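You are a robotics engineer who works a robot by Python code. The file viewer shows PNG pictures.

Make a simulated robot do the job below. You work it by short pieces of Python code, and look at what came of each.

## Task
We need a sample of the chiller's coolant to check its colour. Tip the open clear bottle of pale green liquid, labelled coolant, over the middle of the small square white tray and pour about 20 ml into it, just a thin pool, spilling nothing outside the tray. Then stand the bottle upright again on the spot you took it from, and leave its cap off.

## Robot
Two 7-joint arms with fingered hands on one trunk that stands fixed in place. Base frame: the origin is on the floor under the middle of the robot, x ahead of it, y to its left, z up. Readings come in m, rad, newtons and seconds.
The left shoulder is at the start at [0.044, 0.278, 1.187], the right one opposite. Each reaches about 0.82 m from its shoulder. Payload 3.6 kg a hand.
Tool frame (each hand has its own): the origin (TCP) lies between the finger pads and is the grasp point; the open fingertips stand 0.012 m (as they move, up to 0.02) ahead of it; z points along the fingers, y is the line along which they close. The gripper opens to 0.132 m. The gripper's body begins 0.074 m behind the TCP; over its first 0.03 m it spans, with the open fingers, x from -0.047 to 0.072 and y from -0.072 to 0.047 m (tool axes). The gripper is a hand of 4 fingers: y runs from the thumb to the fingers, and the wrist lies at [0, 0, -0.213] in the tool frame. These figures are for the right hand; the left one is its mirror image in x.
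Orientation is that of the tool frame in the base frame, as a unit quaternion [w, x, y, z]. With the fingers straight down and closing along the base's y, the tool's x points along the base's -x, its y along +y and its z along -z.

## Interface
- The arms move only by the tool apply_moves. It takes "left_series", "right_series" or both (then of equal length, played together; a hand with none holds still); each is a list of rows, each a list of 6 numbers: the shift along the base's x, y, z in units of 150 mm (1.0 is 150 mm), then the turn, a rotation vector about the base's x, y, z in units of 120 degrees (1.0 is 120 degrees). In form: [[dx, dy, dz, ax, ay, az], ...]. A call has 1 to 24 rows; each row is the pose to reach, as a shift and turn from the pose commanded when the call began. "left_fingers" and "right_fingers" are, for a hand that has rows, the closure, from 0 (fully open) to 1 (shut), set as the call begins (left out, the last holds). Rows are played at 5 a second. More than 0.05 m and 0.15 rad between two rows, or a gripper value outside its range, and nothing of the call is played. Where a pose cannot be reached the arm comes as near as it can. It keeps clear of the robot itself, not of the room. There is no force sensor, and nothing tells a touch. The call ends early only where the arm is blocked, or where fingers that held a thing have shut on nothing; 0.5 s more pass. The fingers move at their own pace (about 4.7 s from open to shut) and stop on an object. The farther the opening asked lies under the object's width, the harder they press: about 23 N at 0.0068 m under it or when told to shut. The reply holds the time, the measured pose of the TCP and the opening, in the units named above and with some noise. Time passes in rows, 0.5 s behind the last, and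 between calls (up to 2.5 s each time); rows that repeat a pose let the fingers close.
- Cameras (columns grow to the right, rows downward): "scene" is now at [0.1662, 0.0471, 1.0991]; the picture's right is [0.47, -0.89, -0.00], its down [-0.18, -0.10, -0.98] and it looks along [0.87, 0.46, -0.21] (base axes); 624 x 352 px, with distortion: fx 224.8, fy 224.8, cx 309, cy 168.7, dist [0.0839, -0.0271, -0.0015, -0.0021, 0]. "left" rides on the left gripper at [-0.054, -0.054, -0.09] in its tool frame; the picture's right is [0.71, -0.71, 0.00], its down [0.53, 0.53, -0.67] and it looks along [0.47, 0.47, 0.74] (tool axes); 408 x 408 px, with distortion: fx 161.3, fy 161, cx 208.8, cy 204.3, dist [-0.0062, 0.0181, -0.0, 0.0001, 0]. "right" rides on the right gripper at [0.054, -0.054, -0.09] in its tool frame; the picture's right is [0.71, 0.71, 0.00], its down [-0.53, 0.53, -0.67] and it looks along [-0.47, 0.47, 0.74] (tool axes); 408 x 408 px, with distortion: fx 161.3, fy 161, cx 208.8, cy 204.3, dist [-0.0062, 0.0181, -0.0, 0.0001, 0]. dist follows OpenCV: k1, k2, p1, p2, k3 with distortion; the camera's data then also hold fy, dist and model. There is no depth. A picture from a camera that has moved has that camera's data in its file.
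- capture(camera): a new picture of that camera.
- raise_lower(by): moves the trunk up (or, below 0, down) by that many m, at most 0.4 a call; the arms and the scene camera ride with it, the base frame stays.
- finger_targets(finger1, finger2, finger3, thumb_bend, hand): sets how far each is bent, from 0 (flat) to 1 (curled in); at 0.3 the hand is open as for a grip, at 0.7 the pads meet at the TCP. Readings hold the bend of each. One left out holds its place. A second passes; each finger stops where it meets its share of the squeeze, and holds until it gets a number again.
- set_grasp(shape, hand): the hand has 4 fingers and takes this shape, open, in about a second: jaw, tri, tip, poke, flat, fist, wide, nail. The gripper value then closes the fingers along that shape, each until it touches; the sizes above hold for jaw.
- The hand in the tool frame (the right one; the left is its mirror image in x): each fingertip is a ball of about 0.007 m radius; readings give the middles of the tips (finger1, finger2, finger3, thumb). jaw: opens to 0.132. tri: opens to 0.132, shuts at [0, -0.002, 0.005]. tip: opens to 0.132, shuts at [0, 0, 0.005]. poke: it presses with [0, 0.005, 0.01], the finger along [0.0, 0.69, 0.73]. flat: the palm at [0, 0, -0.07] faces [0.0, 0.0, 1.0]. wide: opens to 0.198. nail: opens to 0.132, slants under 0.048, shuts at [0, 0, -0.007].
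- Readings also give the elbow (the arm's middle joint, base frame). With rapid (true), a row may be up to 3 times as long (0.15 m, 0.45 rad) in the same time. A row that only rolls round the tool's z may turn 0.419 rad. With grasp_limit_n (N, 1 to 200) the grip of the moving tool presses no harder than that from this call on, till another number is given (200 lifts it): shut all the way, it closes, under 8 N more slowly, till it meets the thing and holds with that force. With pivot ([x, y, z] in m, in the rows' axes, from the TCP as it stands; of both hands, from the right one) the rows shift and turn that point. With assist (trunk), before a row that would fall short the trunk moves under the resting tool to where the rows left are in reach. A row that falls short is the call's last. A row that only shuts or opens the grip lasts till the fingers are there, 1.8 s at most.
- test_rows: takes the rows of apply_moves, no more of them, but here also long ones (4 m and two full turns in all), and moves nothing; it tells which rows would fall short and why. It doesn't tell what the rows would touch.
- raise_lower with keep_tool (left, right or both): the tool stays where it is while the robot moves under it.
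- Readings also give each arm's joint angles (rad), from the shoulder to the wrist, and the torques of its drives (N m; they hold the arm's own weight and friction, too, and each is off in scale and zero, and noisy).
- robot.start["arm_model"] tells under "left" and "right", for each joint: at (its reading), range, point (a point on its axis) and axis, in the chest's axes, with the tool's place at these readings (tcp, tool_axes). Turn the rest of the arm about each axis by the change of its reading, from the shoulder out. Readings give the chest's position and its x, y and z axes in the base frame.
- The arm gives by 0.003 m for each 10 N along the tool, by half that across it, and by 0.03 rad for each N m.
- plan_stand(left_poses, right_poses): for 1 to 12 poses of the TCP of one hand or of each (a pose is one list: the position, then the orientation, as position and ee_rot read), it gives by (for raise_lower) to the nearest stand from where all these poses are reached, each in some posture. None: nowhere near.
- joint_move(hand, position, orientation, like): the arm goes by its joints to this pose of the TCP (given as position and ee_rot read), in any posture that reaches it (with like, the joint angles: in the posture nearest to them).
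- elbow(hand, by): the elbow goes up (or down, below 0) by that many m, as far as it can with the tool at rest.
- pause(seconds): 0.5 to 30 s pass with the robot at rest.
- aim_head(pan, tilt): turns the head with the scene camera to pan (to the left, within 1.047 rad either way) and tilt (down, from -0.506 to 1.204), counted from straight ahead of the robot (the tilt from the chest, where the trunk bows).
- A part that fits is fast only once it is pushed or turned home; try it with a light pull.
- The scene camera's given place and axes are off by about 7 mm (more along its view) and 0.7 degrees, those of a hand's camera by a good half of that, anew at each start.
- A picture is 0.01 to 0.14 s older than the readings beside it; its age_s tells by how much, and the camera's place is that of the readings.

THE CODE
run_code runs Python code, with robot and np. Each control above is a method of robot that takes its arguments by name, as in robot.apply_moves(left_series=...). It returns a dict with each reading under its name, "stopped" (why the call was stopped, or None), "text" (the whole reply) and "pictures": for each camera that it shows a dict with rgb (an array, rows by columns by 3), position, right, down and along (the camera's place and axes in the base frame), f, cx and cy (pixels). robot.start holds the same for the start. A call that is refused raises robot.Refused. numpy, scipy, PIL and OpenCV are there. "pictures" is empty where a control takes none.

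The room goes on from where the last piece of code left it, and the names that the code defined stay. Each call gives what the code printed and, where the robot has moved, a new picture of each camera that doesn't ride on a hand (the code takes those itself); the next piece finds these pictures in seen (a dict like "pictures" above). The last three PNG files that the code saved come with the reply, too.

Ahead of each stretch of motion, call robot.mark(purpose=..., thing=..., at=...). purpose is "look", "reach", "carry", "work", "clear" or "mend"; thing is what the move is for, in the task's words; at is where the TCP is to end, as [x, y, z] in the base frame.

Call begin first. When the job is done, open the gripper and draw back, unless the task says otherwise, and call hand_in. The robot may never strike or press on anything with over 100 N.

Request:
begin()

```text
The code runs in /workdir/runs/start0.
clock: 0.0
left_position: [0.3244, 0.3574, 1.1842]
left_ee_rot: [0.0, -0.001, 1.0, 0.001]
left_gripper_width: 0.132
left_shape: jaw
left_bend: [0.3, 0.3, 0.3, 0.3]
left_fingertips: [[-0.0735, 0.0002, 0.0049], [0.0002, 0.0733, 0.0055], [0.0727, 0.0002, 0.0046], [0.0002, -0.0735, 0.0052]]
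left_joint angles: [1.314, 1.539, -0.574, 2.054, -1.059, 2.011, -0.574]
left_joint torques: [7.84, 5.14, 3.99, -2.6, -0.01, 0.04, 0.04]
left_elbow: [0.1639, 0.5544, 1.2649]
right_position: [0.4193, 0.0004, 1.1965]
right_ee_rot: [-0.001, -0.001, 1.0, 0.0]
right_gripper_width: 0.132
right_shape: jaw
right_bend: [0.3, 0.3, 0.3, 0.3]
right_fingertips: [[0.0718, 0.0011, 0.0047], [0.0002, 0.0709, 0.0044], [-0.0713, -0.0001, 0.0051], [0.0, -0.0731, 0.0052]]
right_joint angles: [1.833, 0.384, -0.892, 1.311, 1.735, -2.005, -0.178]
right_joint torques: [14.03, 5.81, 4.37, -0.97, 0.0, -0.01, 0.11]
right_elbow: [0.3415, -0.2506, 1.2872]
trunk travel left (down, up): [-0.449, 0.227]
chest position: [0.0053, 0.0012, 1.172]
chest axes: [[0.9998, 0.0003, -0.0221], [-0.0003, 1.0, -0.0001], [0.0221, 0.0001, 0.9998]]
head pan, tilt: [0.483, 0.208]
at 0 s; pictures: scene
```

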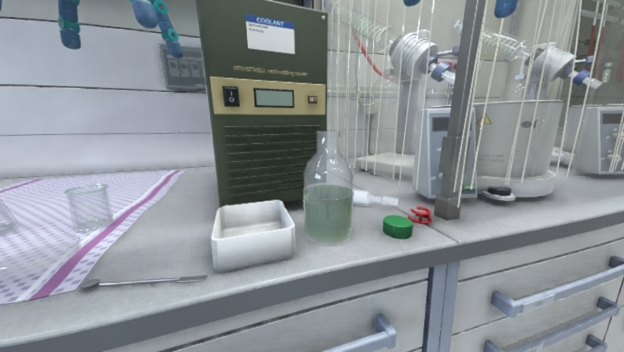

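```python
import numpy as np, cv2
from PIL import Image
s=robot.start
print(s.keys())
for k,v in s.items():
    if k not in('pictures','text'): print(k,v)
p=s['pictures']['scene']
print({k:v for k,v in p.items() if k!='rgb'})
Image.fromarray(p['rgb']).resize((1872,1056),Image.LANCZOS).save('a.png')
for c in ['left','right']:
    r=robot.capture(camera=c)
    q=r['pictures'][c]
    print({k:v for k,v in q.items() if k!='rgb'})
    Image.fromarray(q['rgb']).resize((1020,1020),Image.LANCZOS).save(c+'.png')
    globals()['p0_'+c]=q
p0=p
```

```text
dict_keys(['stopped', 'text', 'clock', 'left_position', 'left_ee_rot', 'left_gripper_width', 'left_shape', 'left_bend', 'left_fingertips', 'left_joint angles', 'left_joint torques', 'left_elbow', 'right_position', 'right_ee_rot', 'right_gripper_width', 'right_shape', 'right_bend', 'right_fingertips', 'right_joint angles', 'right_joint torques', 'right_elbow', 'trunk travel left (down, up)', 'chest position', 'chest axes', 'head pan, tilt', 'pictures', 'arm_model'])
stopped None
clock 0.0
left_position [0.3244, 0.3574, 1.1842]
left_ee_rot [0.0, -0.001, 1.0, 0.001]
left_gripper_width 0.132
left_shape jaw
left_bend [0.3, 0.3, 0.3, 0.3]
left_fingertips [[-0.0735, 0.0002, 0.0049], [0.0002, 0.0733, 0.0055], [0.0727, 0.0002, 0.0046], [0.0002, -0.0735, 0.0052]]
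left_joint angles [1.314, 1.539, -0.574, 2.054, -1.059, 2.011, -0.574]
left_joint torques [7.84, 5.14, 3.99, -2.6, -0.01, 0.04, 0.04]
left_elbow [0.1639, 0.5544, 1.2649]
right_position [0.4193, 0.0004, 1.1965]
right_ee_rot [-0.001, -0.001, 1.0, 0.0]
right_gripper_width 0.132
right_shape jaw
right_bend [0.3, 0.3, 0.3, 0.3]
right_fingertips [[0.0718, 0.0011, 0.0047], [0.0002, 0.0709, 0.0044], [-0.0713, -0.0001, 0.0051], [0.0, -0.0731, 0.0052]]
right_joint angles [1.833, 0.384, -0.892, 1.311, 1.735, -2.005, -0.178]
right_joint torques [14.03, 5.81, 4.37, -0.97, 0.0, -0.01, 0.11]
right_elbow [0.3415, -0.2506, 1.2872]
trunk travel left (down, up) [-0.449, 0.227]
chest position [0.0053, 0.0012, 1.172]
chest axes [[0.9998, 0.0003, -0.0221], [-0.0003, 1.0, -0.0001], [0.0221, 0.0001, 0.9998]]
head pan, tilt [0.483, 0.208]
arm_model {'left': {'at': [1.31441, 1.53921, -0.57456, 2.05425, -1.05924, 2.01132, -0.57352], 'range': [[-1.15192, 2.96706], [-0.40143, 2.56563], [-2.56563, 2.56563], [0.03491, 2.51327], [-2.86234, 2.86234], [-2.00713, 2.00713], [-3.00197, 3.00197]], 'point': [[0.019, 0.2145, 0.0015], [0.0384, 0.2781, 0.0159], [0.0679, 0.3649, 0.0347], [0.1573, 0.5567, 0.096], [0.2195, 0.5057, 0.1496], [0.3138, 0.357, 0.2353], [0.3151, 0.357, 0.1803]], 'axis': [[0.0002, -0.9553, -0.2956], [0.2529, -0.2859, 0.9243], [-0.3148, -0.9277, -0.2008], [0.6305, -0.0462, -0.7748], [-0.4819, 0.7593, -0.4374], [0.8393, 0.5434, 0.0187], [-0.0224, 0.0002, 0.9998]], 'slides': [False, False, False, False, False, False, False], 'tcp': [0.3186, 0.357, 0.0224], 'tool_axes': [[-0.9998, -0.0009, -0.0224], [-0.0009, 1.0, -0.0002], [0.0224, -0.0002, -0.9998]]}, 'right': {'at': [1.83329, 0.38467, -0.89204, 1.31127, 1.73556, -2.00451, -0.1782], 'range': [[-1.15192, 2.96706], [-0.40143, 2.56563], [-2.56563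, 2.56563], [0.03491, 2.51327], [-2.86234, 2.86234], [-2.00713, 2.00713], [-3.00197, 3.00197]], 'point': [[0.019, -0.2146, 0.0015], [0.0384, -0.2752, 0.0257], [0.1284, -0.2756, 0.0512], [0.3357, -0.2496, 0.1215], [0.3774, -0.1743, 0.1655], [0.4069, 0.0006, 0.2485], [0.4081, 0.0006, 0.1935]], 'axis': [[-0.0002, -0.9554, 0.2955], [0.2602, -0.2854, -0.9224], [0.9621, -0.0044, 0.2728], [-0.2539, -0.3796, 0.8896], [0.1505, 0.8931, 0.424], [0.9841, -0.1761, 0.0214], [0.0219, 0.0004, -0.9998]], 'slides': [False, False, False, False, False, False, False], 'tcp': [0.4115, 0.0007, 0.0357], 'tool_axes': [[-0.9998, -0.0011, -0.0219], [-0.0012, 1.0, 0.0003], [0.0219, 0.0004, -0.9998]]}}
{'position': array([0.1662, 0.0471, 1.0991]), 'right': array([ 4.650e-01, -8.853e-01, -3.000e-04]), 'down': array([-0.1834, -0.0959, -0.9784]), 'along': array([ 0.8661,  0.455 , -0.2069]), 'f': 224.8, 'cx': 309.0, 'cy': 168.7, 'fy': 224.8, 'dist': array([ 0.0839, -0.0271, -0.0015, -0.0021,  0.    ]), 'model': 'radial', 'age_s': 0.05}
{'position': array([0.3801, 0.3024, 1.2756]), 'right': array([-7.060e-01, -7.082e-01, -2.000e-04]), 'down': array([-0.5263,  0.5246,  0.6692]), 'along': array([-0.4738,  0.4726, -0.7431]), 'f': 161.3, 'cx': 208.8, 'cy': 204.3, 'fy': 161.0, 'dist': array([-0.0062,  0.0181, -0.    ,  0.0001,  0.    ]), 'model': 'radial', 'age_s': 0.047}
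{'position': array([ 0.3648, -0.0533,  1.2875]), 'right': array([-7.086e-01,  7.057e-01,  6.000e-04]), 'down': array([0.525 , 0.5266, 0.6686]), 'along': array([ 0.4715,  0.474 , -0.7437]), 'f': 161.3, 'cx': 208.8, 'cy': 204.3, 'fy': 161.0, 'dist': array([-0.0062,  0.0181, -0.    ,  0.0001,  0.    ]), 'model': 'radial', 'age_s': 0.025}
at 0 s; pictures: a.png, left.png, right.png
```

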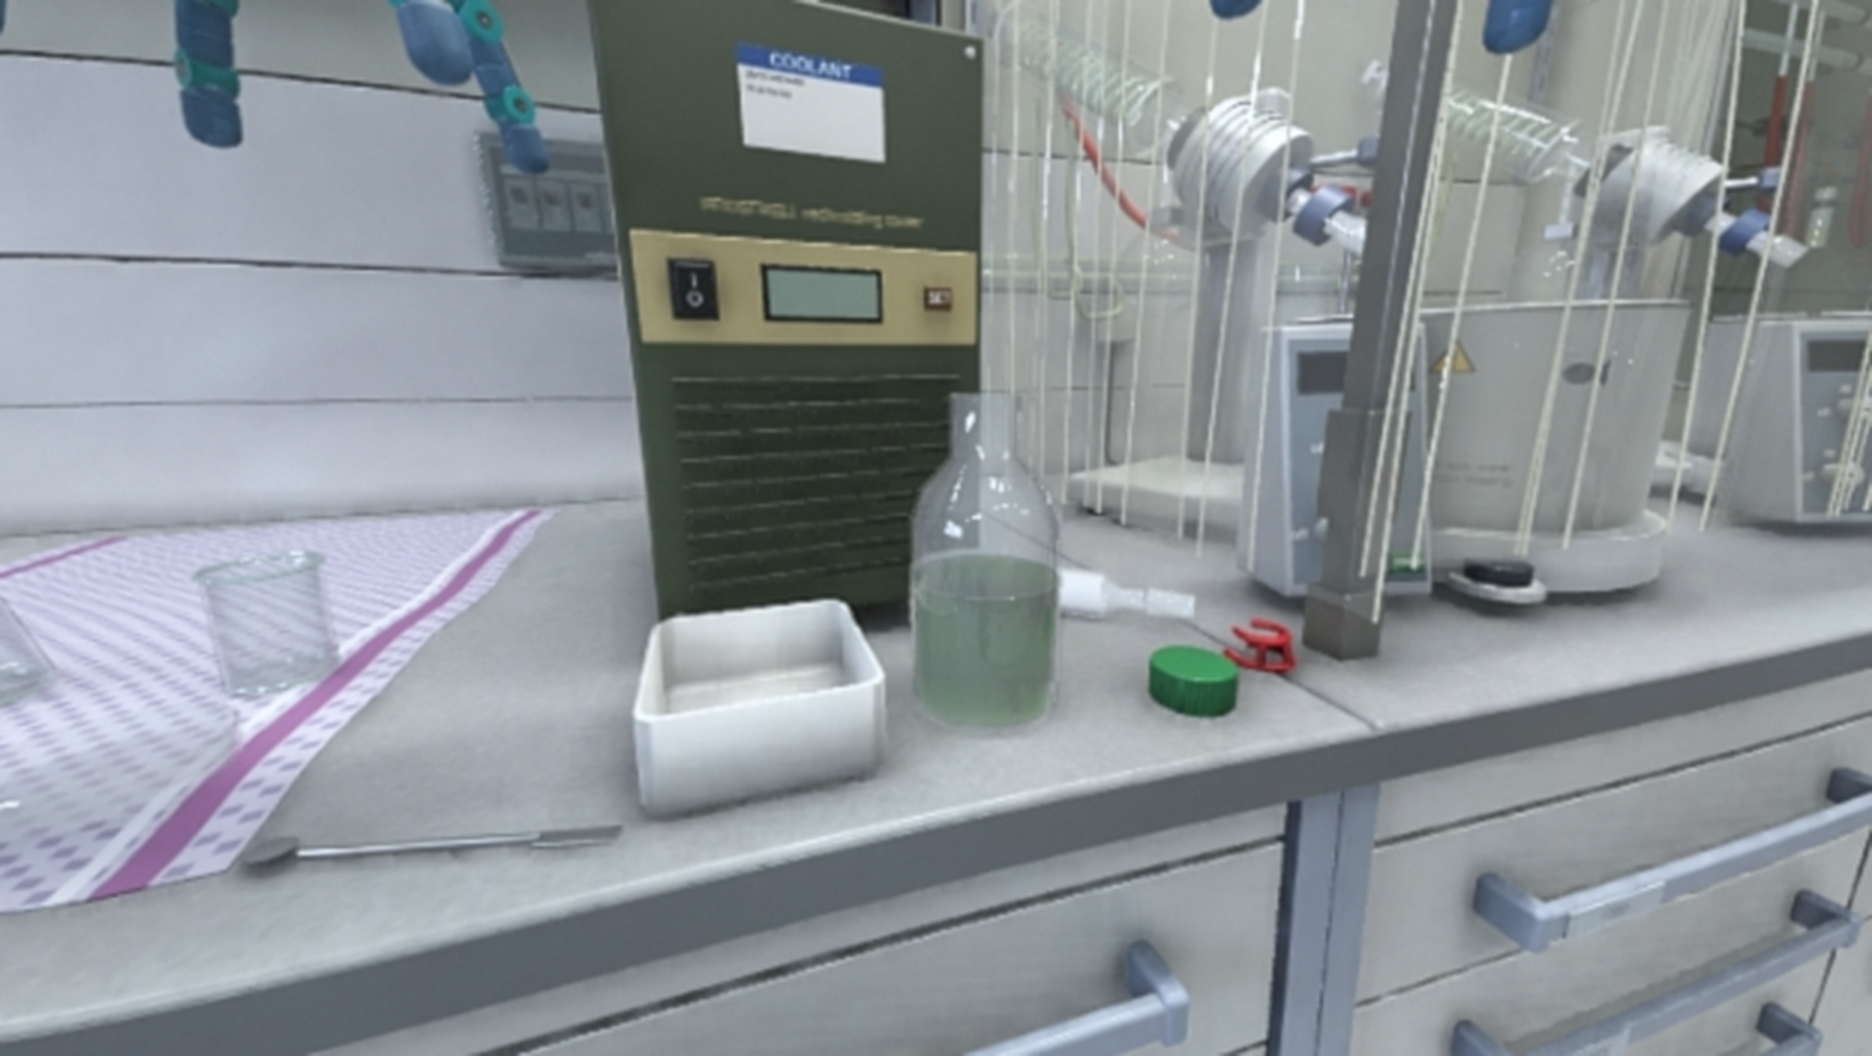

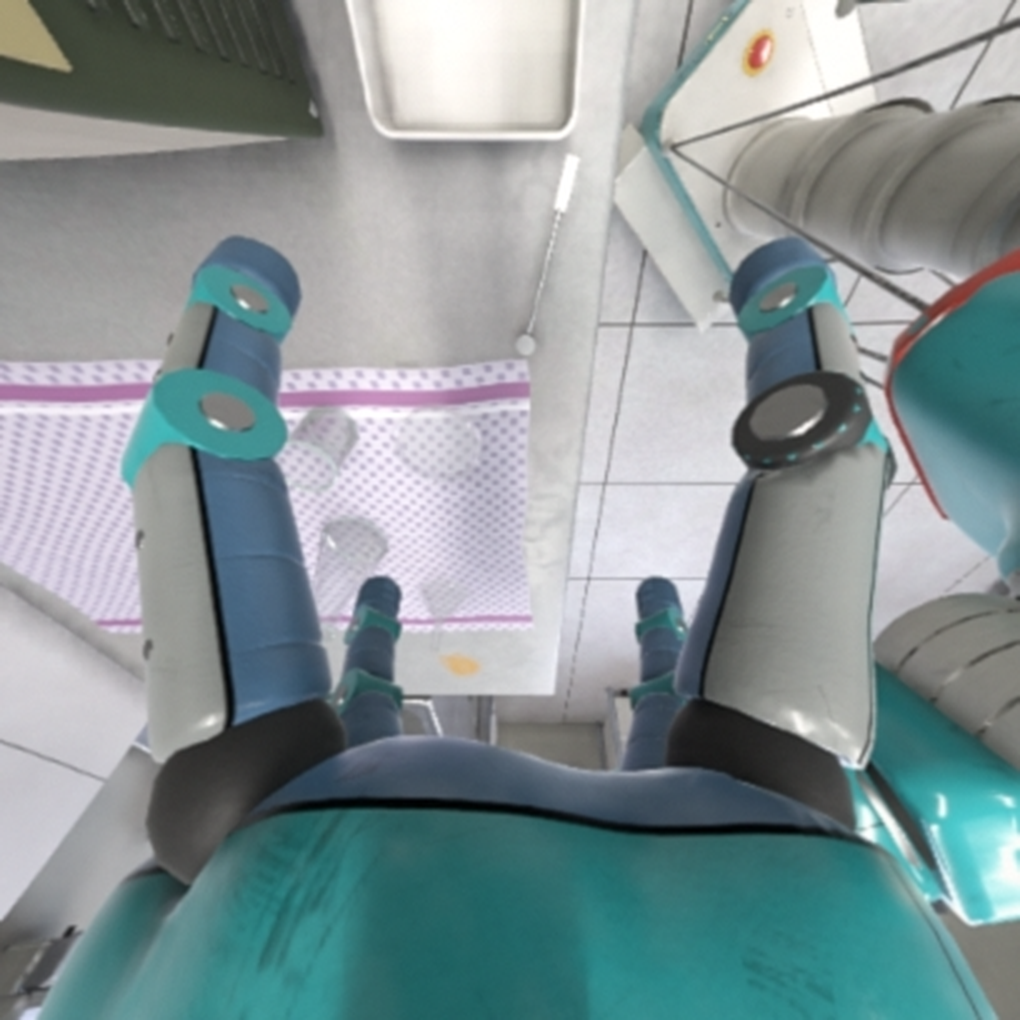

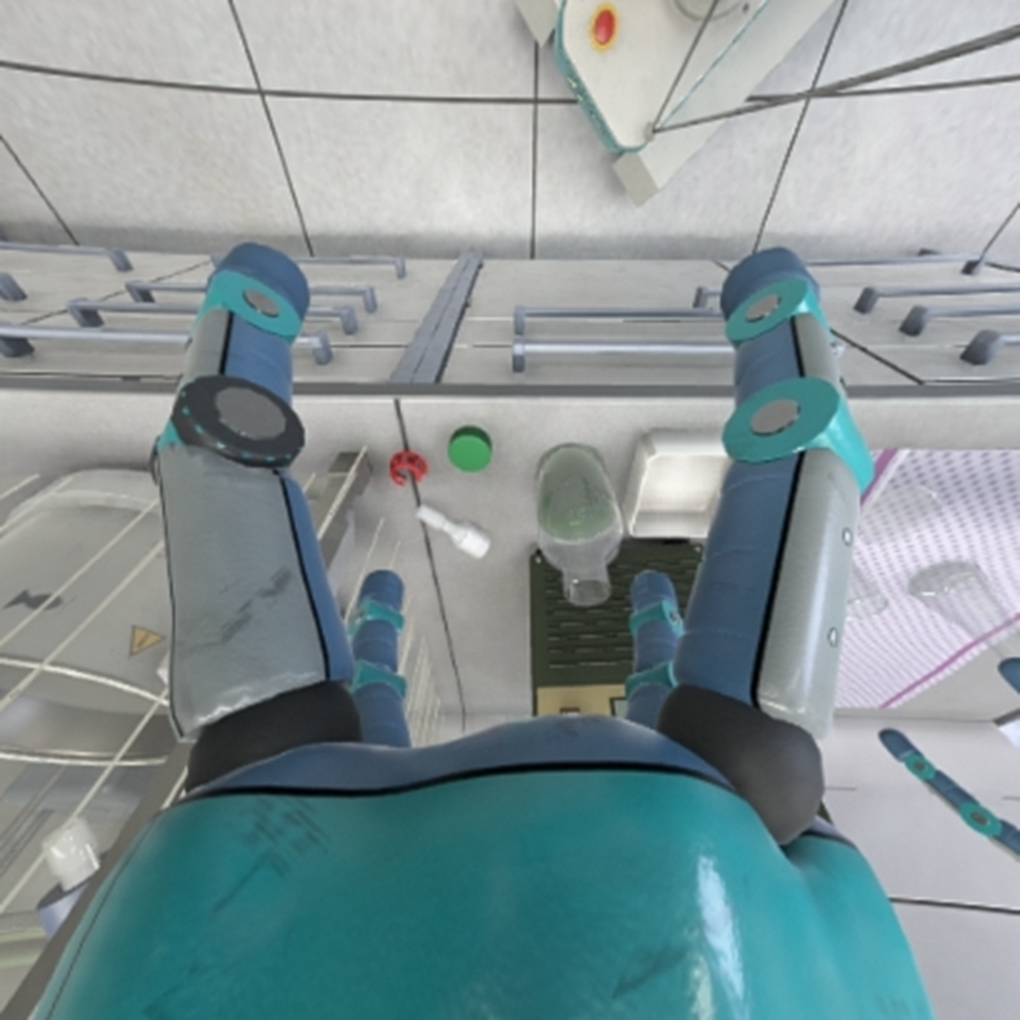

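```python
from scipy.spatial.transform import Rotation as Rot
from PIL import ImageDraw
def cap(c,n=1):
    ims=[];q=None
    for i in range(n):
        r=robot.capture(camera=c); q=dict(r['pictures'][c]); ims.append(q['rgb'].astype(float))
    q['rgb']=np.mean(ims,0); q['clock']=r.get('clock')
    return q
def Kof(p): return np.array([[p['f'],0,p['cx']],[0,p.get('fy',p['f']),p['cy']],[0,0,1.]])
def Rof(p): return np.array([p['right'],p['down'],p['along']]).T
def ray(p,u,v):
    x=cv2.undistortPointsIter(np.array([[[u,v]]],float),Kof(p),np.array(p['dist'],float),None,None,(3,100,1e-9))[0,0]
    d=Rof(p)@np.array([x[0],x[1],1]); return np.array(p['position']),d/np.linalg.norm(d)
def proj(p,X):
    X=np.atleast_2d(X).astype(float); Xc=(X-p['position'])@Rof(p)
    return cv2.projectPoints(Xc,np.zeros(3),np.zeros(3),Kof(p),np.array(p['dist'],float))[0][:,0]
def onz(p,u,v,z):
    o,d=ray(p,u,v); return o+d*(z-o[2])/d[2]
def tri(*obs):
    A=np.zeros((3,3));b=np.zeros(3);rs=[]
    for p,u,v in obs:
        o,d=ray(p,u,v);M=np.eye(3)-np.outer(d,d);A+=M;b+=M@o;rs.append((o,M))
    X=np.linalg.solve(A,b); return X,[np.linalg.norm(M@(X-o)) for o,M in rs]
def zoom(p,box,name,sc=None,pts=None,grid=10,gain=None):
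    x0,y0,x1,y1=box
    if sc is None: sc=int(1200/max(x1-x0,y1-y0))
    a=np.array(p['rgb'],float)[y0:y1,x0:x1]
    if gain: a=(a-gain[0])*255/(gain[1]-gain[0])
    a=cv2.resize(a,None,fx=sc,fy=sc,interpolation=cv2.INTER_CUBIC)
    im=Image.fromarray(np.clip(a,0,255).astype(np.uint8)); d=ImageDraw.Draw(im)
    for x in range((x0//grid+1)*grid,x1,grid):
        X=(x-x0+.5)*sc; d.line([X,0,X,10],fill='red'); d.text((X+2,10),str(x),fill='red')
    for y in range((y0//grid+1)*grid,y1,grid):
        Y=(y-y0+.5)*sc; d.line([0,Y,10,Y],fill='red'); d.text((12,Y-5),str(y),fill='red')
    if pts is not None:
        for u,v in pts:
            X=(u-x0+.5)*sc;Y=(v-y0+.5)*sc; d.ellipse([X-1,Y-1,X+1,Y+1],fill='magenta')
    im.save(name); print(name,'box',box,'sc',sc)
S0=cap('scene',8);R0=cap('right',8);L0=cap('left',8)
print(S0['clock'],S0['position'],R0['position'])
zoom(S0,(200,120,440,280),'a.png',6)
zoom(R0,(150,150,310,260),'b.png',9)
zoom(L0,(100,0,260,150),'c.png',8)
```

```text
None [0.1662 0.0471 1.0991] [ 0.3648 -0.0533  1.2875]
a.png box (200, 120, 440, 280) sc 6
b.png box (150, 150, 310, 260) sc 9
c.png box (100, 0, 260, 150) sc 8
at 0 s; pictures: a.png, b.png, c.png
```

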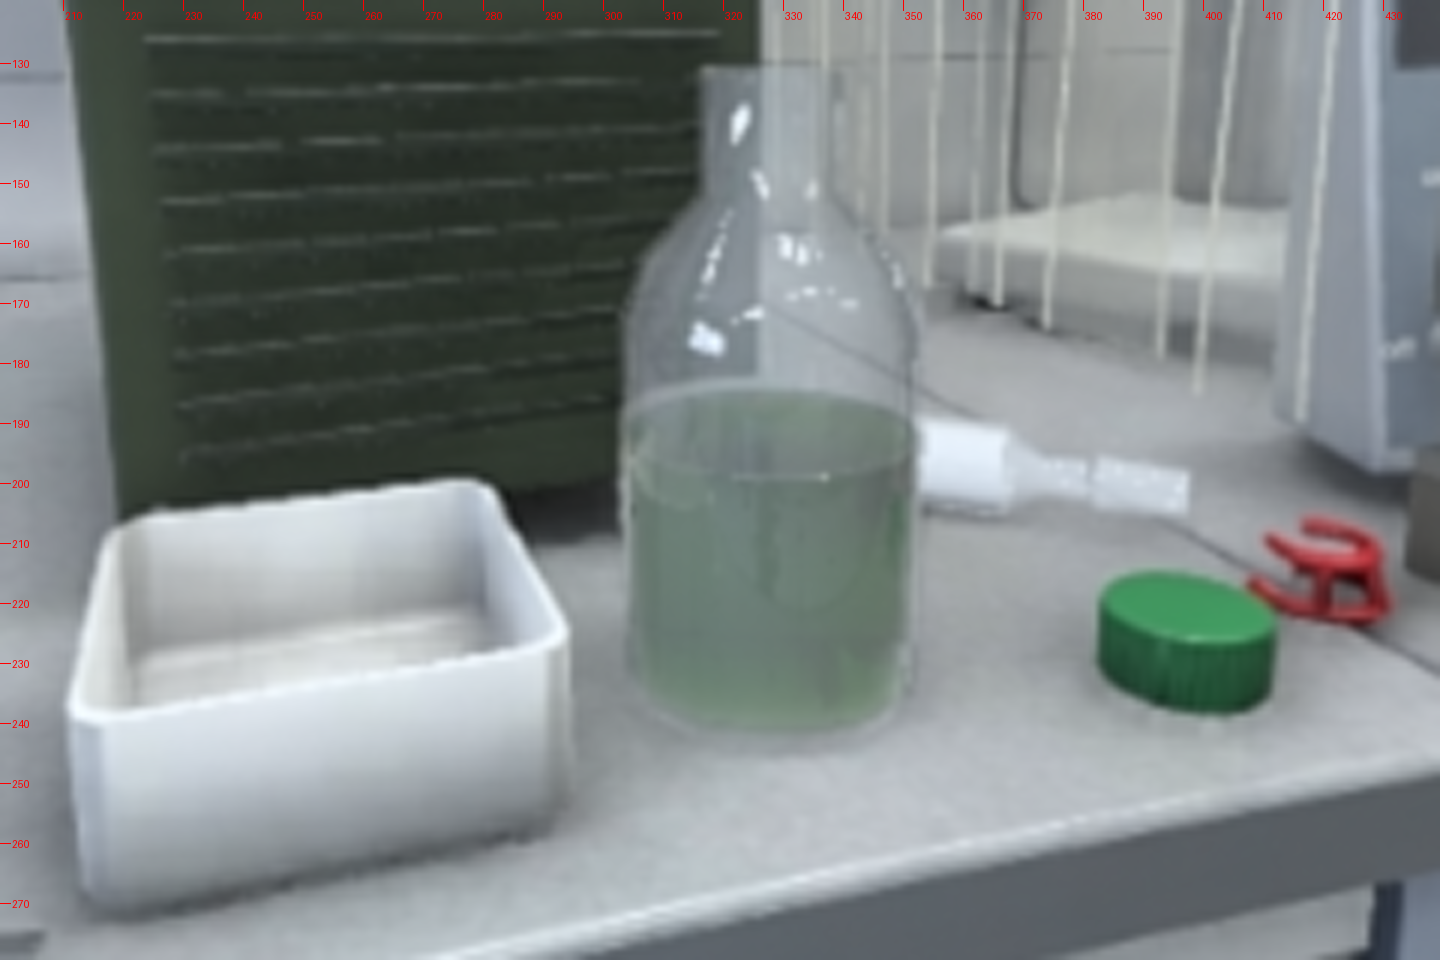

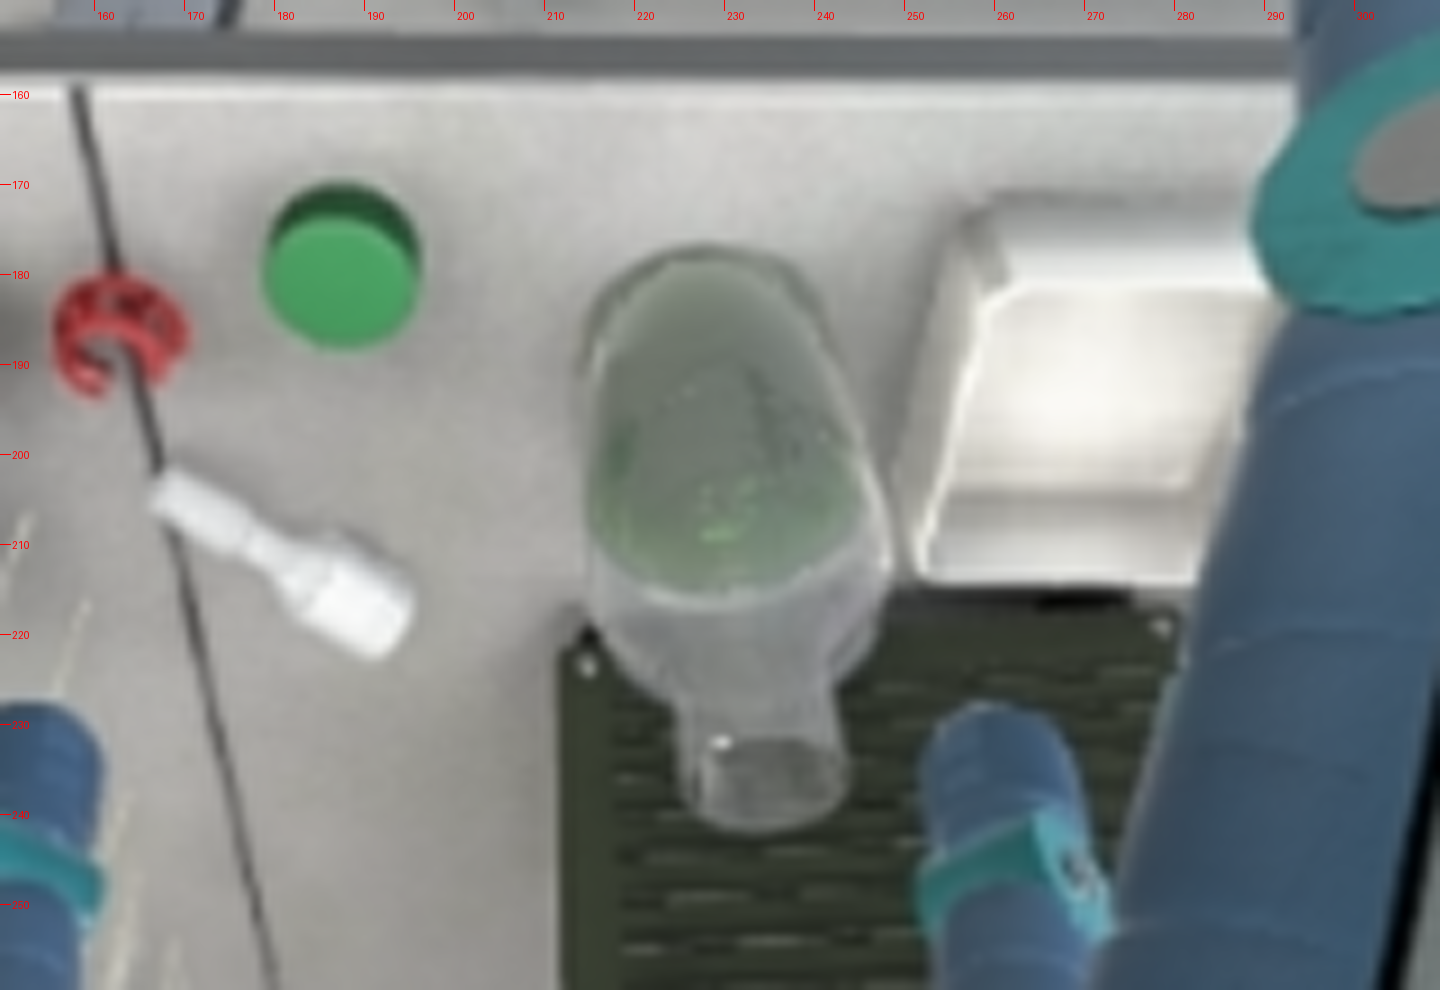

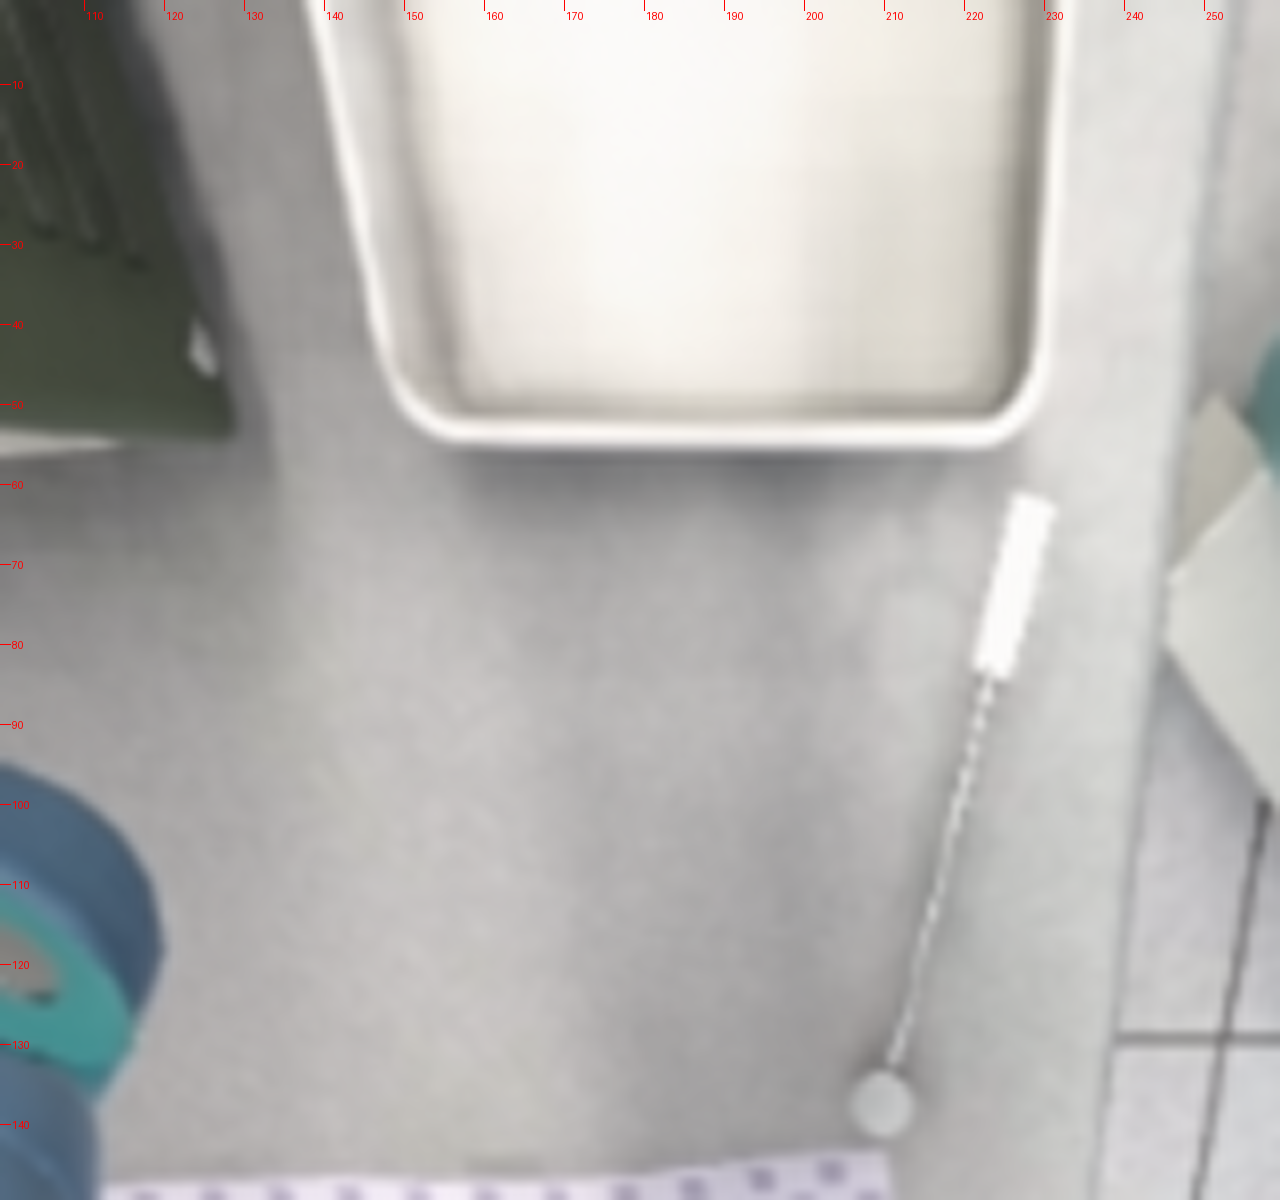

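```python
np.set_printoptions(precision=4,suppress=True,linewidth=150)
sa=lambda X,Y:(S0,200+X/6-.5,120+Y/6-.5)
s3=lambda X,Y:(S0,X/3-.5,Y/3-.5)
rb=lambda X,Y:(R0,150+X/9-.5,150+Y/9-.5)
lc=lambda X,Y:(L0,100+X/8-.5,Y/8-.5)
for n,o in dict(cap=[sa(1188,606),rb(341,283)],mouth=[sa(772,66),rb(762,780)],joint=[s3(1375,728),rb(78,90)],
  spoon=[s3(270,850),lc(882,1104)],spend=[s3(620,830),lc(1035,498)],adapt=[sa(1188,490),rb(160,487)],
  trayFR=[sa(560,640),rb(990,297)],trayBR=[sa(485,484),rb(920,572)],trayFL=[sa(78,714),lc(1022,420)],trayBL=[sa(118,525),lc(415,418)]).items():
    print(n,*tri(*o))
```

```text
cap [0.5783 0.0814 0.9219] [np.float64(0.0023984215724180435), np.float64(0.0023984215724179186)]
mouth [0.5244 0.1923 1.0789] [np.float64(0.007281311445042801), np.float64(0.007281311445042728)]
joint [ 0.5938 -0.0089  0.899 ] [np.float64(0.00028162164278686515), np.float64(0.0002816216427868697)]
spoon [0.2761 0.3993 0.8992] [np.float64(0.008941419440970797), np.float64(0.008941419440971045)]
spend [0.3462 0.2853 0.8989] [np.float64(0.00765365403201626), np.float64(0.007653654032016414)]
adapt [0.6862 0.0929 0.9209] [np.float64(0.0035988230251188915), np.float64(0.0035988230251188837)]
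trayFR [0.4387 0.2138 0.9388] [np.float64(0.00489205176967117), np.float64(0.004892051769671368)]
trayBR [0.5169 0.2909 0.9423] [np.float64(0.005289645484477473), np.float64(0.005289645484477689)]
trayFL [0.359  0.2835 0.9464] [np.float64(0.00827732555517027), np.float64(0.008277325555170233)]
trayBL [0.4378 0.3623 0.9485] [np.float64(0.007866257223313623), np.float64(0.007866257223313645)]
at 0 s; pictures: none, as the robot has not moved
```

```python
zoom(R0,(190,190,408,330),'a.png',7)
zoom(L0,(0,0,260,290),'b.png',5)
zoom(S0,(0,0,340,320),'c.png',4,grid=20)
```

```text
a.png box (190, 190, 408, 330) sc 7
b.png box (0, 0, 260, 290) sc 5
c.png box (0, 0, 340, 320) sc 4
at 0 s; pictures: a.png, b.png, c.png
```

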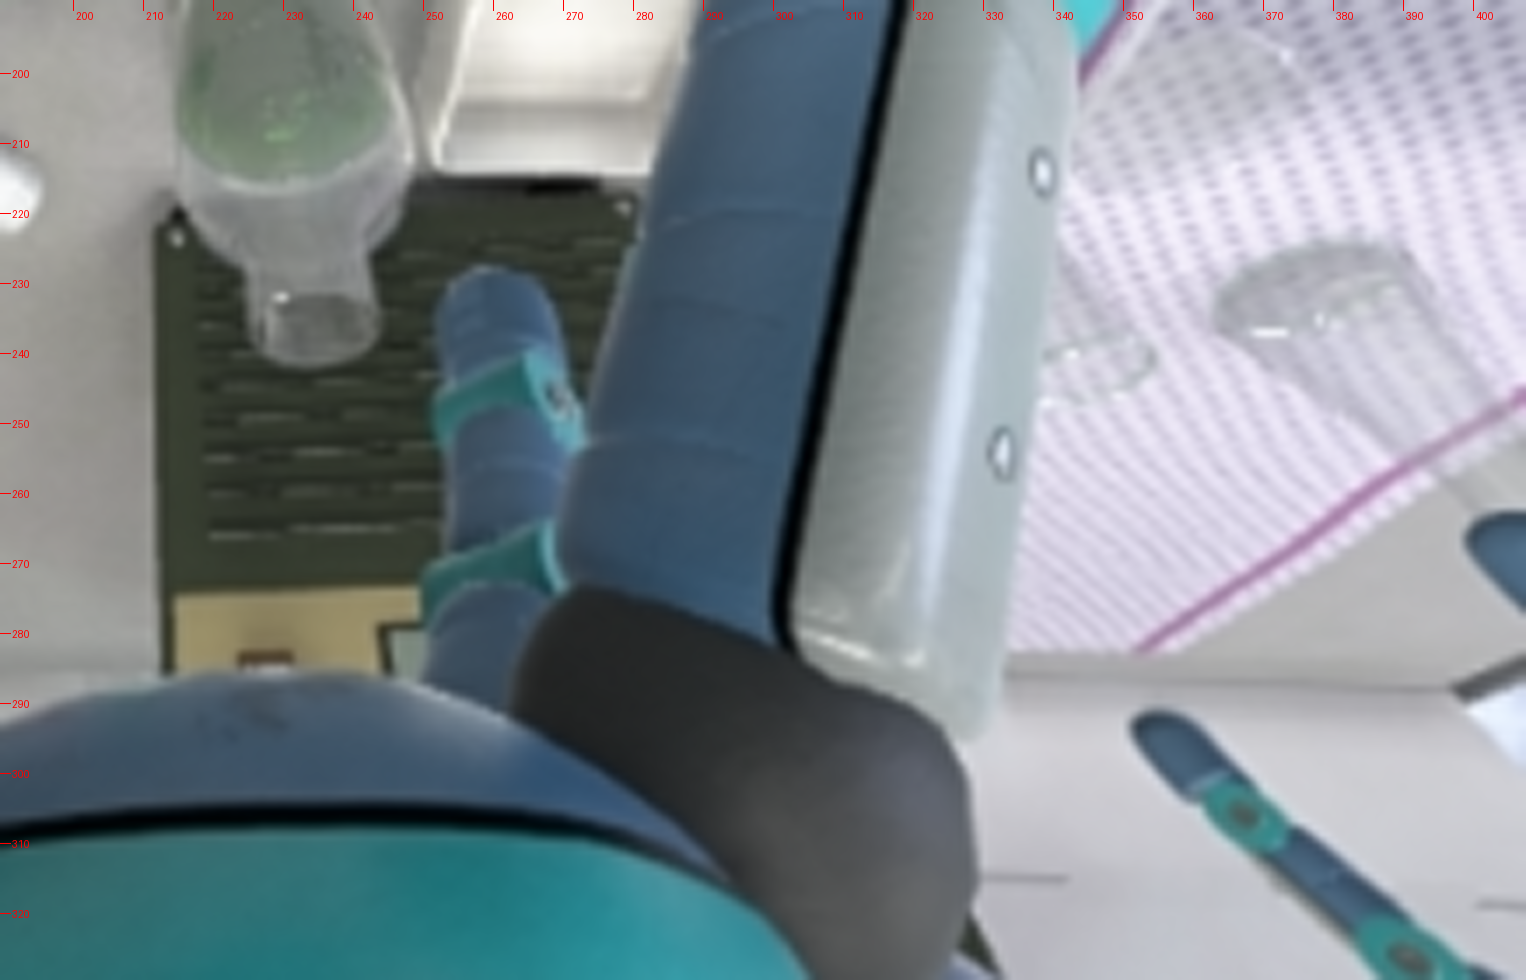

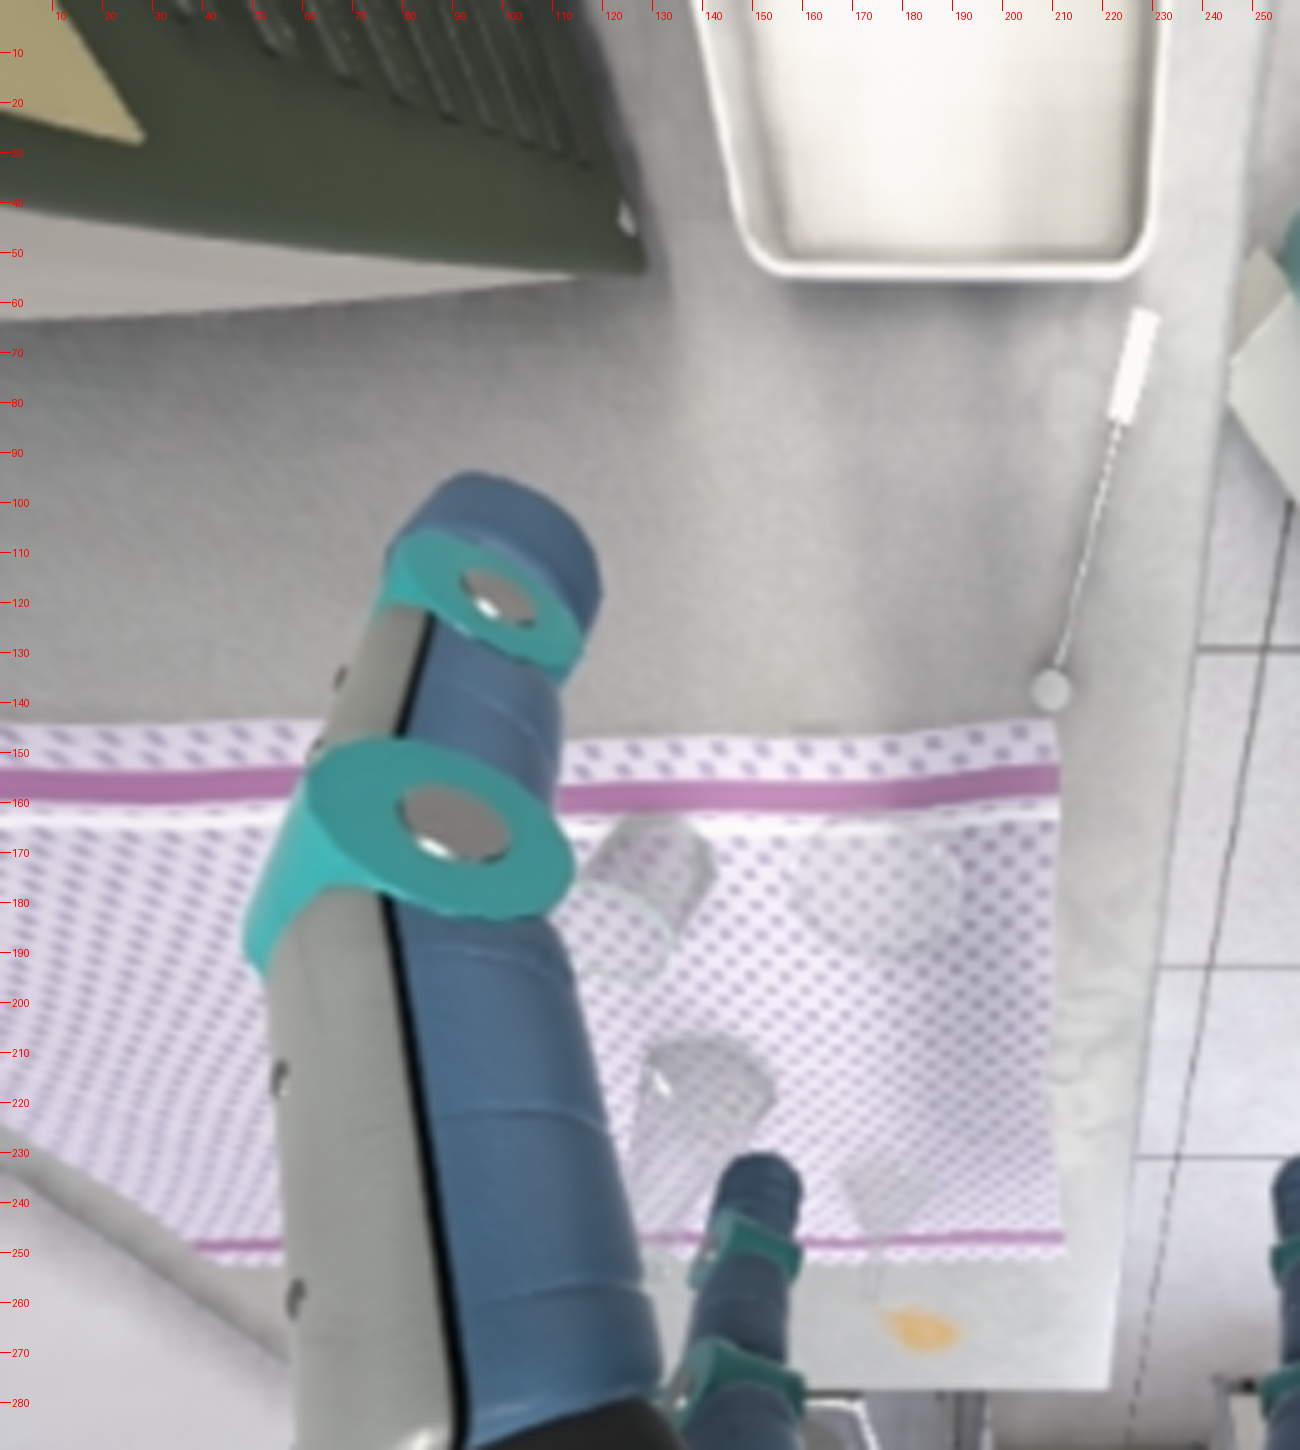

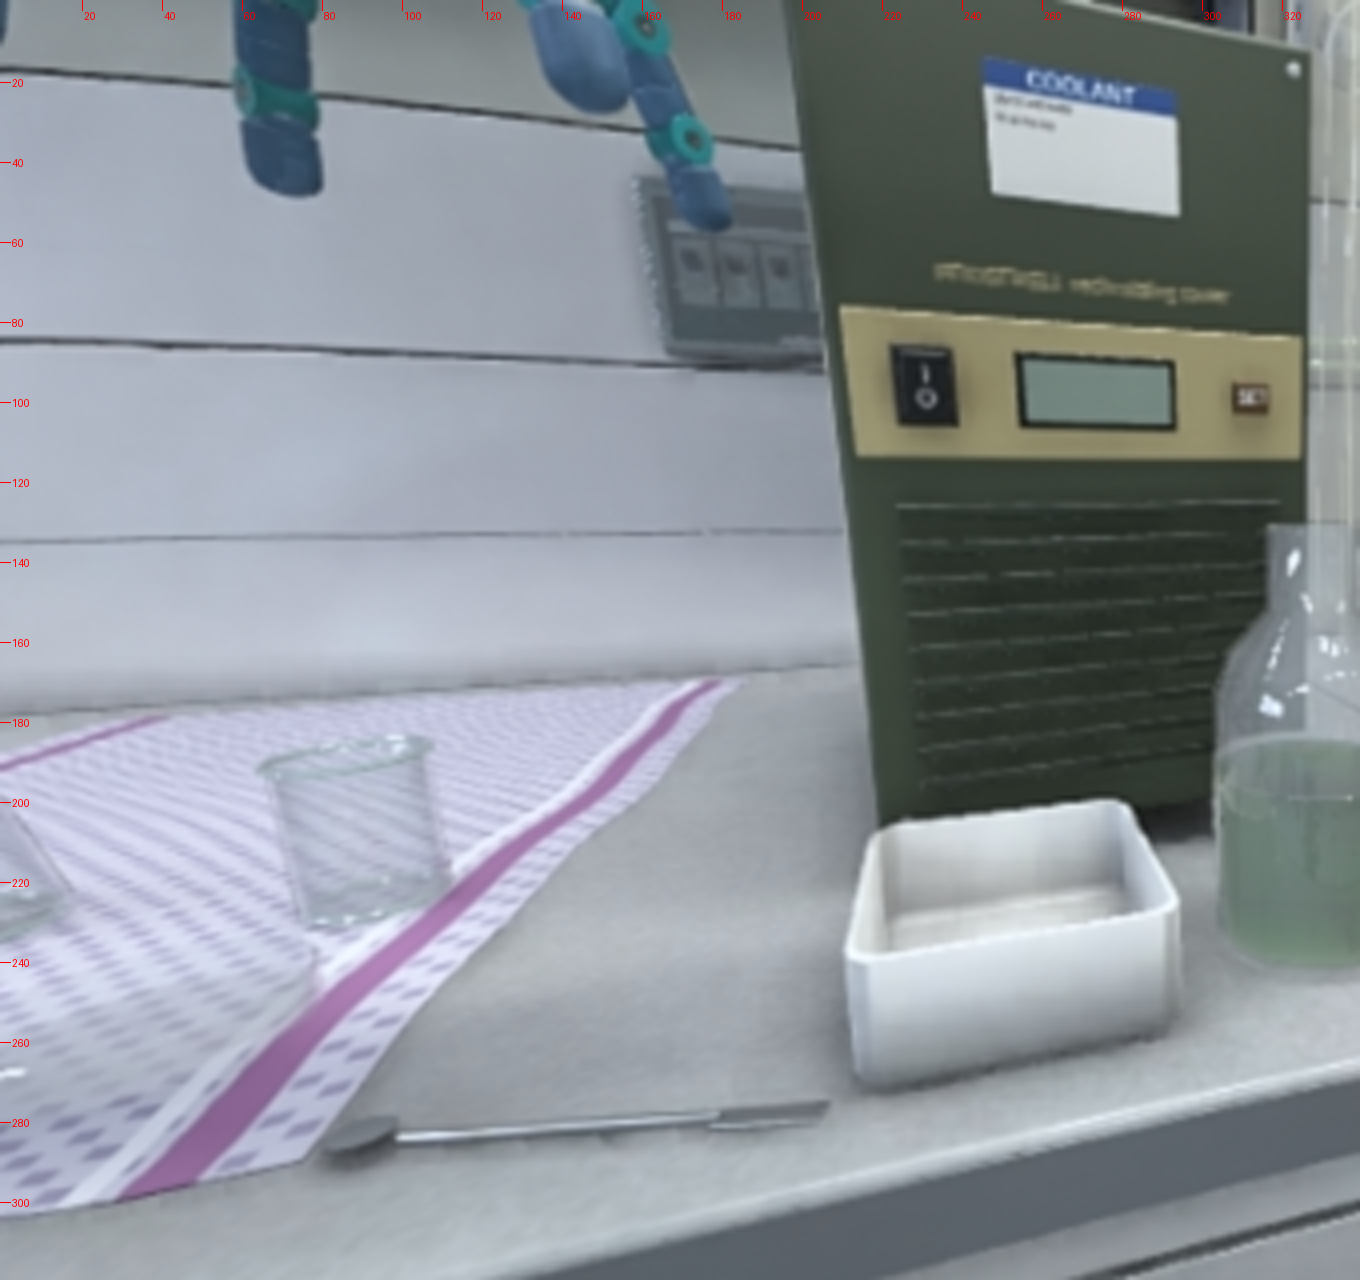

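```python
from scipy.optimize import least_squares
ra=lambda X,Y:(R0,190+X/7-.5,190+Y/7-.5)
lb=lambda X,Y:(L0,X/5-.5,Y/5-.5)
sc_=lambda X,Y:(S0,X/4-.5,Y/4-.5)
r25=lambda X,Y:(R0,X/2.5-.5,Y/2.5-.5)
l25=lambda X,Y:(L0,X/2.5-.5,Y/2.5-.5)
S0['cam']='scene';R0['cam']='right';L0['cam']='left'
feats=dict(cap=[sa(1188,606),rb(341,283)],mouth=[sa(772,66),rb(762,780)],joint=[s3(1375,728),rb(78,90)],
  spoon=[sc_(360,1135),lc(882,1104)],spend=[sc_(828,1106),lc(1035,498)],spmid=[sc_(720,1118),lc(992,675)],adapt=[sa(1188,490),rb(160,487)],
  trayFR=[sa(560,640),rb(990,297)],trayBR=[sa(485,484),rb(920,572)],trayFL=[sa(78,714),lc(1022,420)],trayBL=[sa(118,525),lc(415,418)],
  panR=[sc_(1301,459),ra(174,595)],panL=[sc_(857,456),lb(146,143)],lcd=[sc_(1177,431),ra(377,622)],
  scrL=[ra(625,207),lb(627,216)],clothc=[sc_(305,1158),lb(1055,718)],stripe=[sc_(158,1190),lb(1059,778)],
  stripe2=[sc_(160,717),ra(1142,651),lb(195,1246)],
  estop=[r25(604,27),l25(759,51)],hook=[r25(650,130),l25(672,147)],
  lj=[sc_(692,139),ra(1244,814)],lj2=[sc_(647,26),ra(1405,958)])
OFF={c:np.zeros(6) for c in['scene','right','left']}
def corr(p,o=None):
    o=OFF[p['cam']] if o is None else o
    R=Rof(p); q=dict(p); q['position']=np.array(p['position'])+R@o[:3]
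    R2=R@Rot.from_rotvec(o[3:]).as_matrix(); q['right'],q['down'],q['along']=R2.T
    return q
def q2R(q): return Rot.from_quat([q[1],q[2],q[3],q[0]])
def R2q(R): q=R.as_quat(); return [q[3],q[0],q[1],q[2]]
ltips=np.array(s['left_position'])+q2R(s['left_ee_rot']).apply(s['left_fingertips'])
rtips=np.array(s['right_position'])+q2R(s['right_ee_rot']).apply(s['right_fingertips'])
print(proj(S0,ltips),proj(R0,ltips),proj(S0,rtips),proj(R0,rtips),proj(L0,ltips))
names=list(feats)
X0=np.array([tri(*feats[n])[0] for n in names])
for n in names: print(n,*tri(*feats[n]))
```

```text
[[188.8655  60.4945]
 [ 92.5513  51.7333]
 [ 23.4628  17.6465]
 [168.0566  34.448 ]] [[359.1161 295.1884]
 [425.4917 298.2142]
 [515.2262 274.3876]
 [409.9045 267.3161]] [[560.3124 -74.129 ]
 [415.6246  13.0373]
 [497.9106  25.2446]
 [651.3997 -24.6645]] [[301.2716 123.9776]
 [260.1147 235.6065]
 [155.9471 235.1648]
 [112.4708 120.2583]] [[115.0888 123.3701]
 [156.8397 236.7272]
 [261.4657 237.0765]
 [303.579  123.002 ]]
cap [0.5783 0.0814 0.9219] [np.float64(0.0023984215724180435), np.float64(0.0023984215724179186)]
mouth [0.5244 0.1923 1.0789] [np.float64(0.007281311445042801), np.float64(0.007281311445042728)]
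joint [ 0.5938 -0.0089  0.899 ] [np.float64(0.00028162164278686515), np.float64(0.0002816216427868697)]
spoon [0.276  0.3994 0.8987] [np.float64(0.00888788836540354), np.float64(0.008887888365403586)]
spend [0.3464 0.2852 0.899 ] [np.float64(0.007458284963729454), np.float64(0.007458284963729366)]
spmid [0.3291 0.312  0.8976] [np.float64(0.008155925060302207), np.float64(0.008155925060302107)]
adapt [0.6862 0.0929 0.9209] [np.float64(0.0035988230251188915), np.float64(0.0035988230251188837)]
trayFR [0.4387 0.2138 0.9388] [np.float64(0.00489205176967117), np.float64(0.004892051769671368)]
trayBR [0.5169 0.2909 0.9423] [np.float64(0.005289645484477473), np.float64(0.005289645484477689)]
trayFL [0.359  0.2835 0.9464] [np.float64(0.00827732555517027), np.float64(0.008277325555170233)]
trayBL [0.4378 0.3623 0.9485] [np.float64(0.007866257223313623), np.float64(0.007866257223313645)]
panR [0.6376 0.2487 1.1084] [np.float64(0.007815688695783574), np.float64(0.007815688695783689)]
panL [0.4648 0.3852 1.1117] [np.float64(0.008978506061432521), np.float64(0.008978506061432504)]
lcd [0.5832 0.2947 1.1208] [np.float64(0.008321400659768994), np.float64(0.008321400659768916)]
scrL [0.4776 0.3804 0.931 ] [np.float64(0.0018581860864762495), np.float64(0.001858186086476027)]
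clothc [0.2653 0.4077 0.8953] [np.float64(0.008109529695048145), np.float64(0.008109529695048126)]
stripe [0.2413 0.4278 0.8945] [np.float64(0.008775265143358621), np.float64(0.008775265143358739)]
stripe2 [0.4575 1.2556 0.8826] [np.float64(0.01150509133996413), np.float64(0.006024316233714372), np.float64(0.0057202285567908)]
estop [ 0.1719 -0.0577  0.2256] [np.float64(0.0031751195254234974), np.float64(0.0031751195254235416)]
hook [0.1773 0.1013 0.2232] [np.float64(0.00010536001046560257), np.float64(0.00010536001046562157)]
lj [0.3907 0.3627 1.2014] [np.float64(0.009468260603962456), np.float64(0.009468260603962329)]
lj2 [0.3807 0.3618 1.2289] [np.float64(0.009743776532399063), np.float64(0.009743776532399242)]
at 0 s; pictures: none, as the robot has not moved
```

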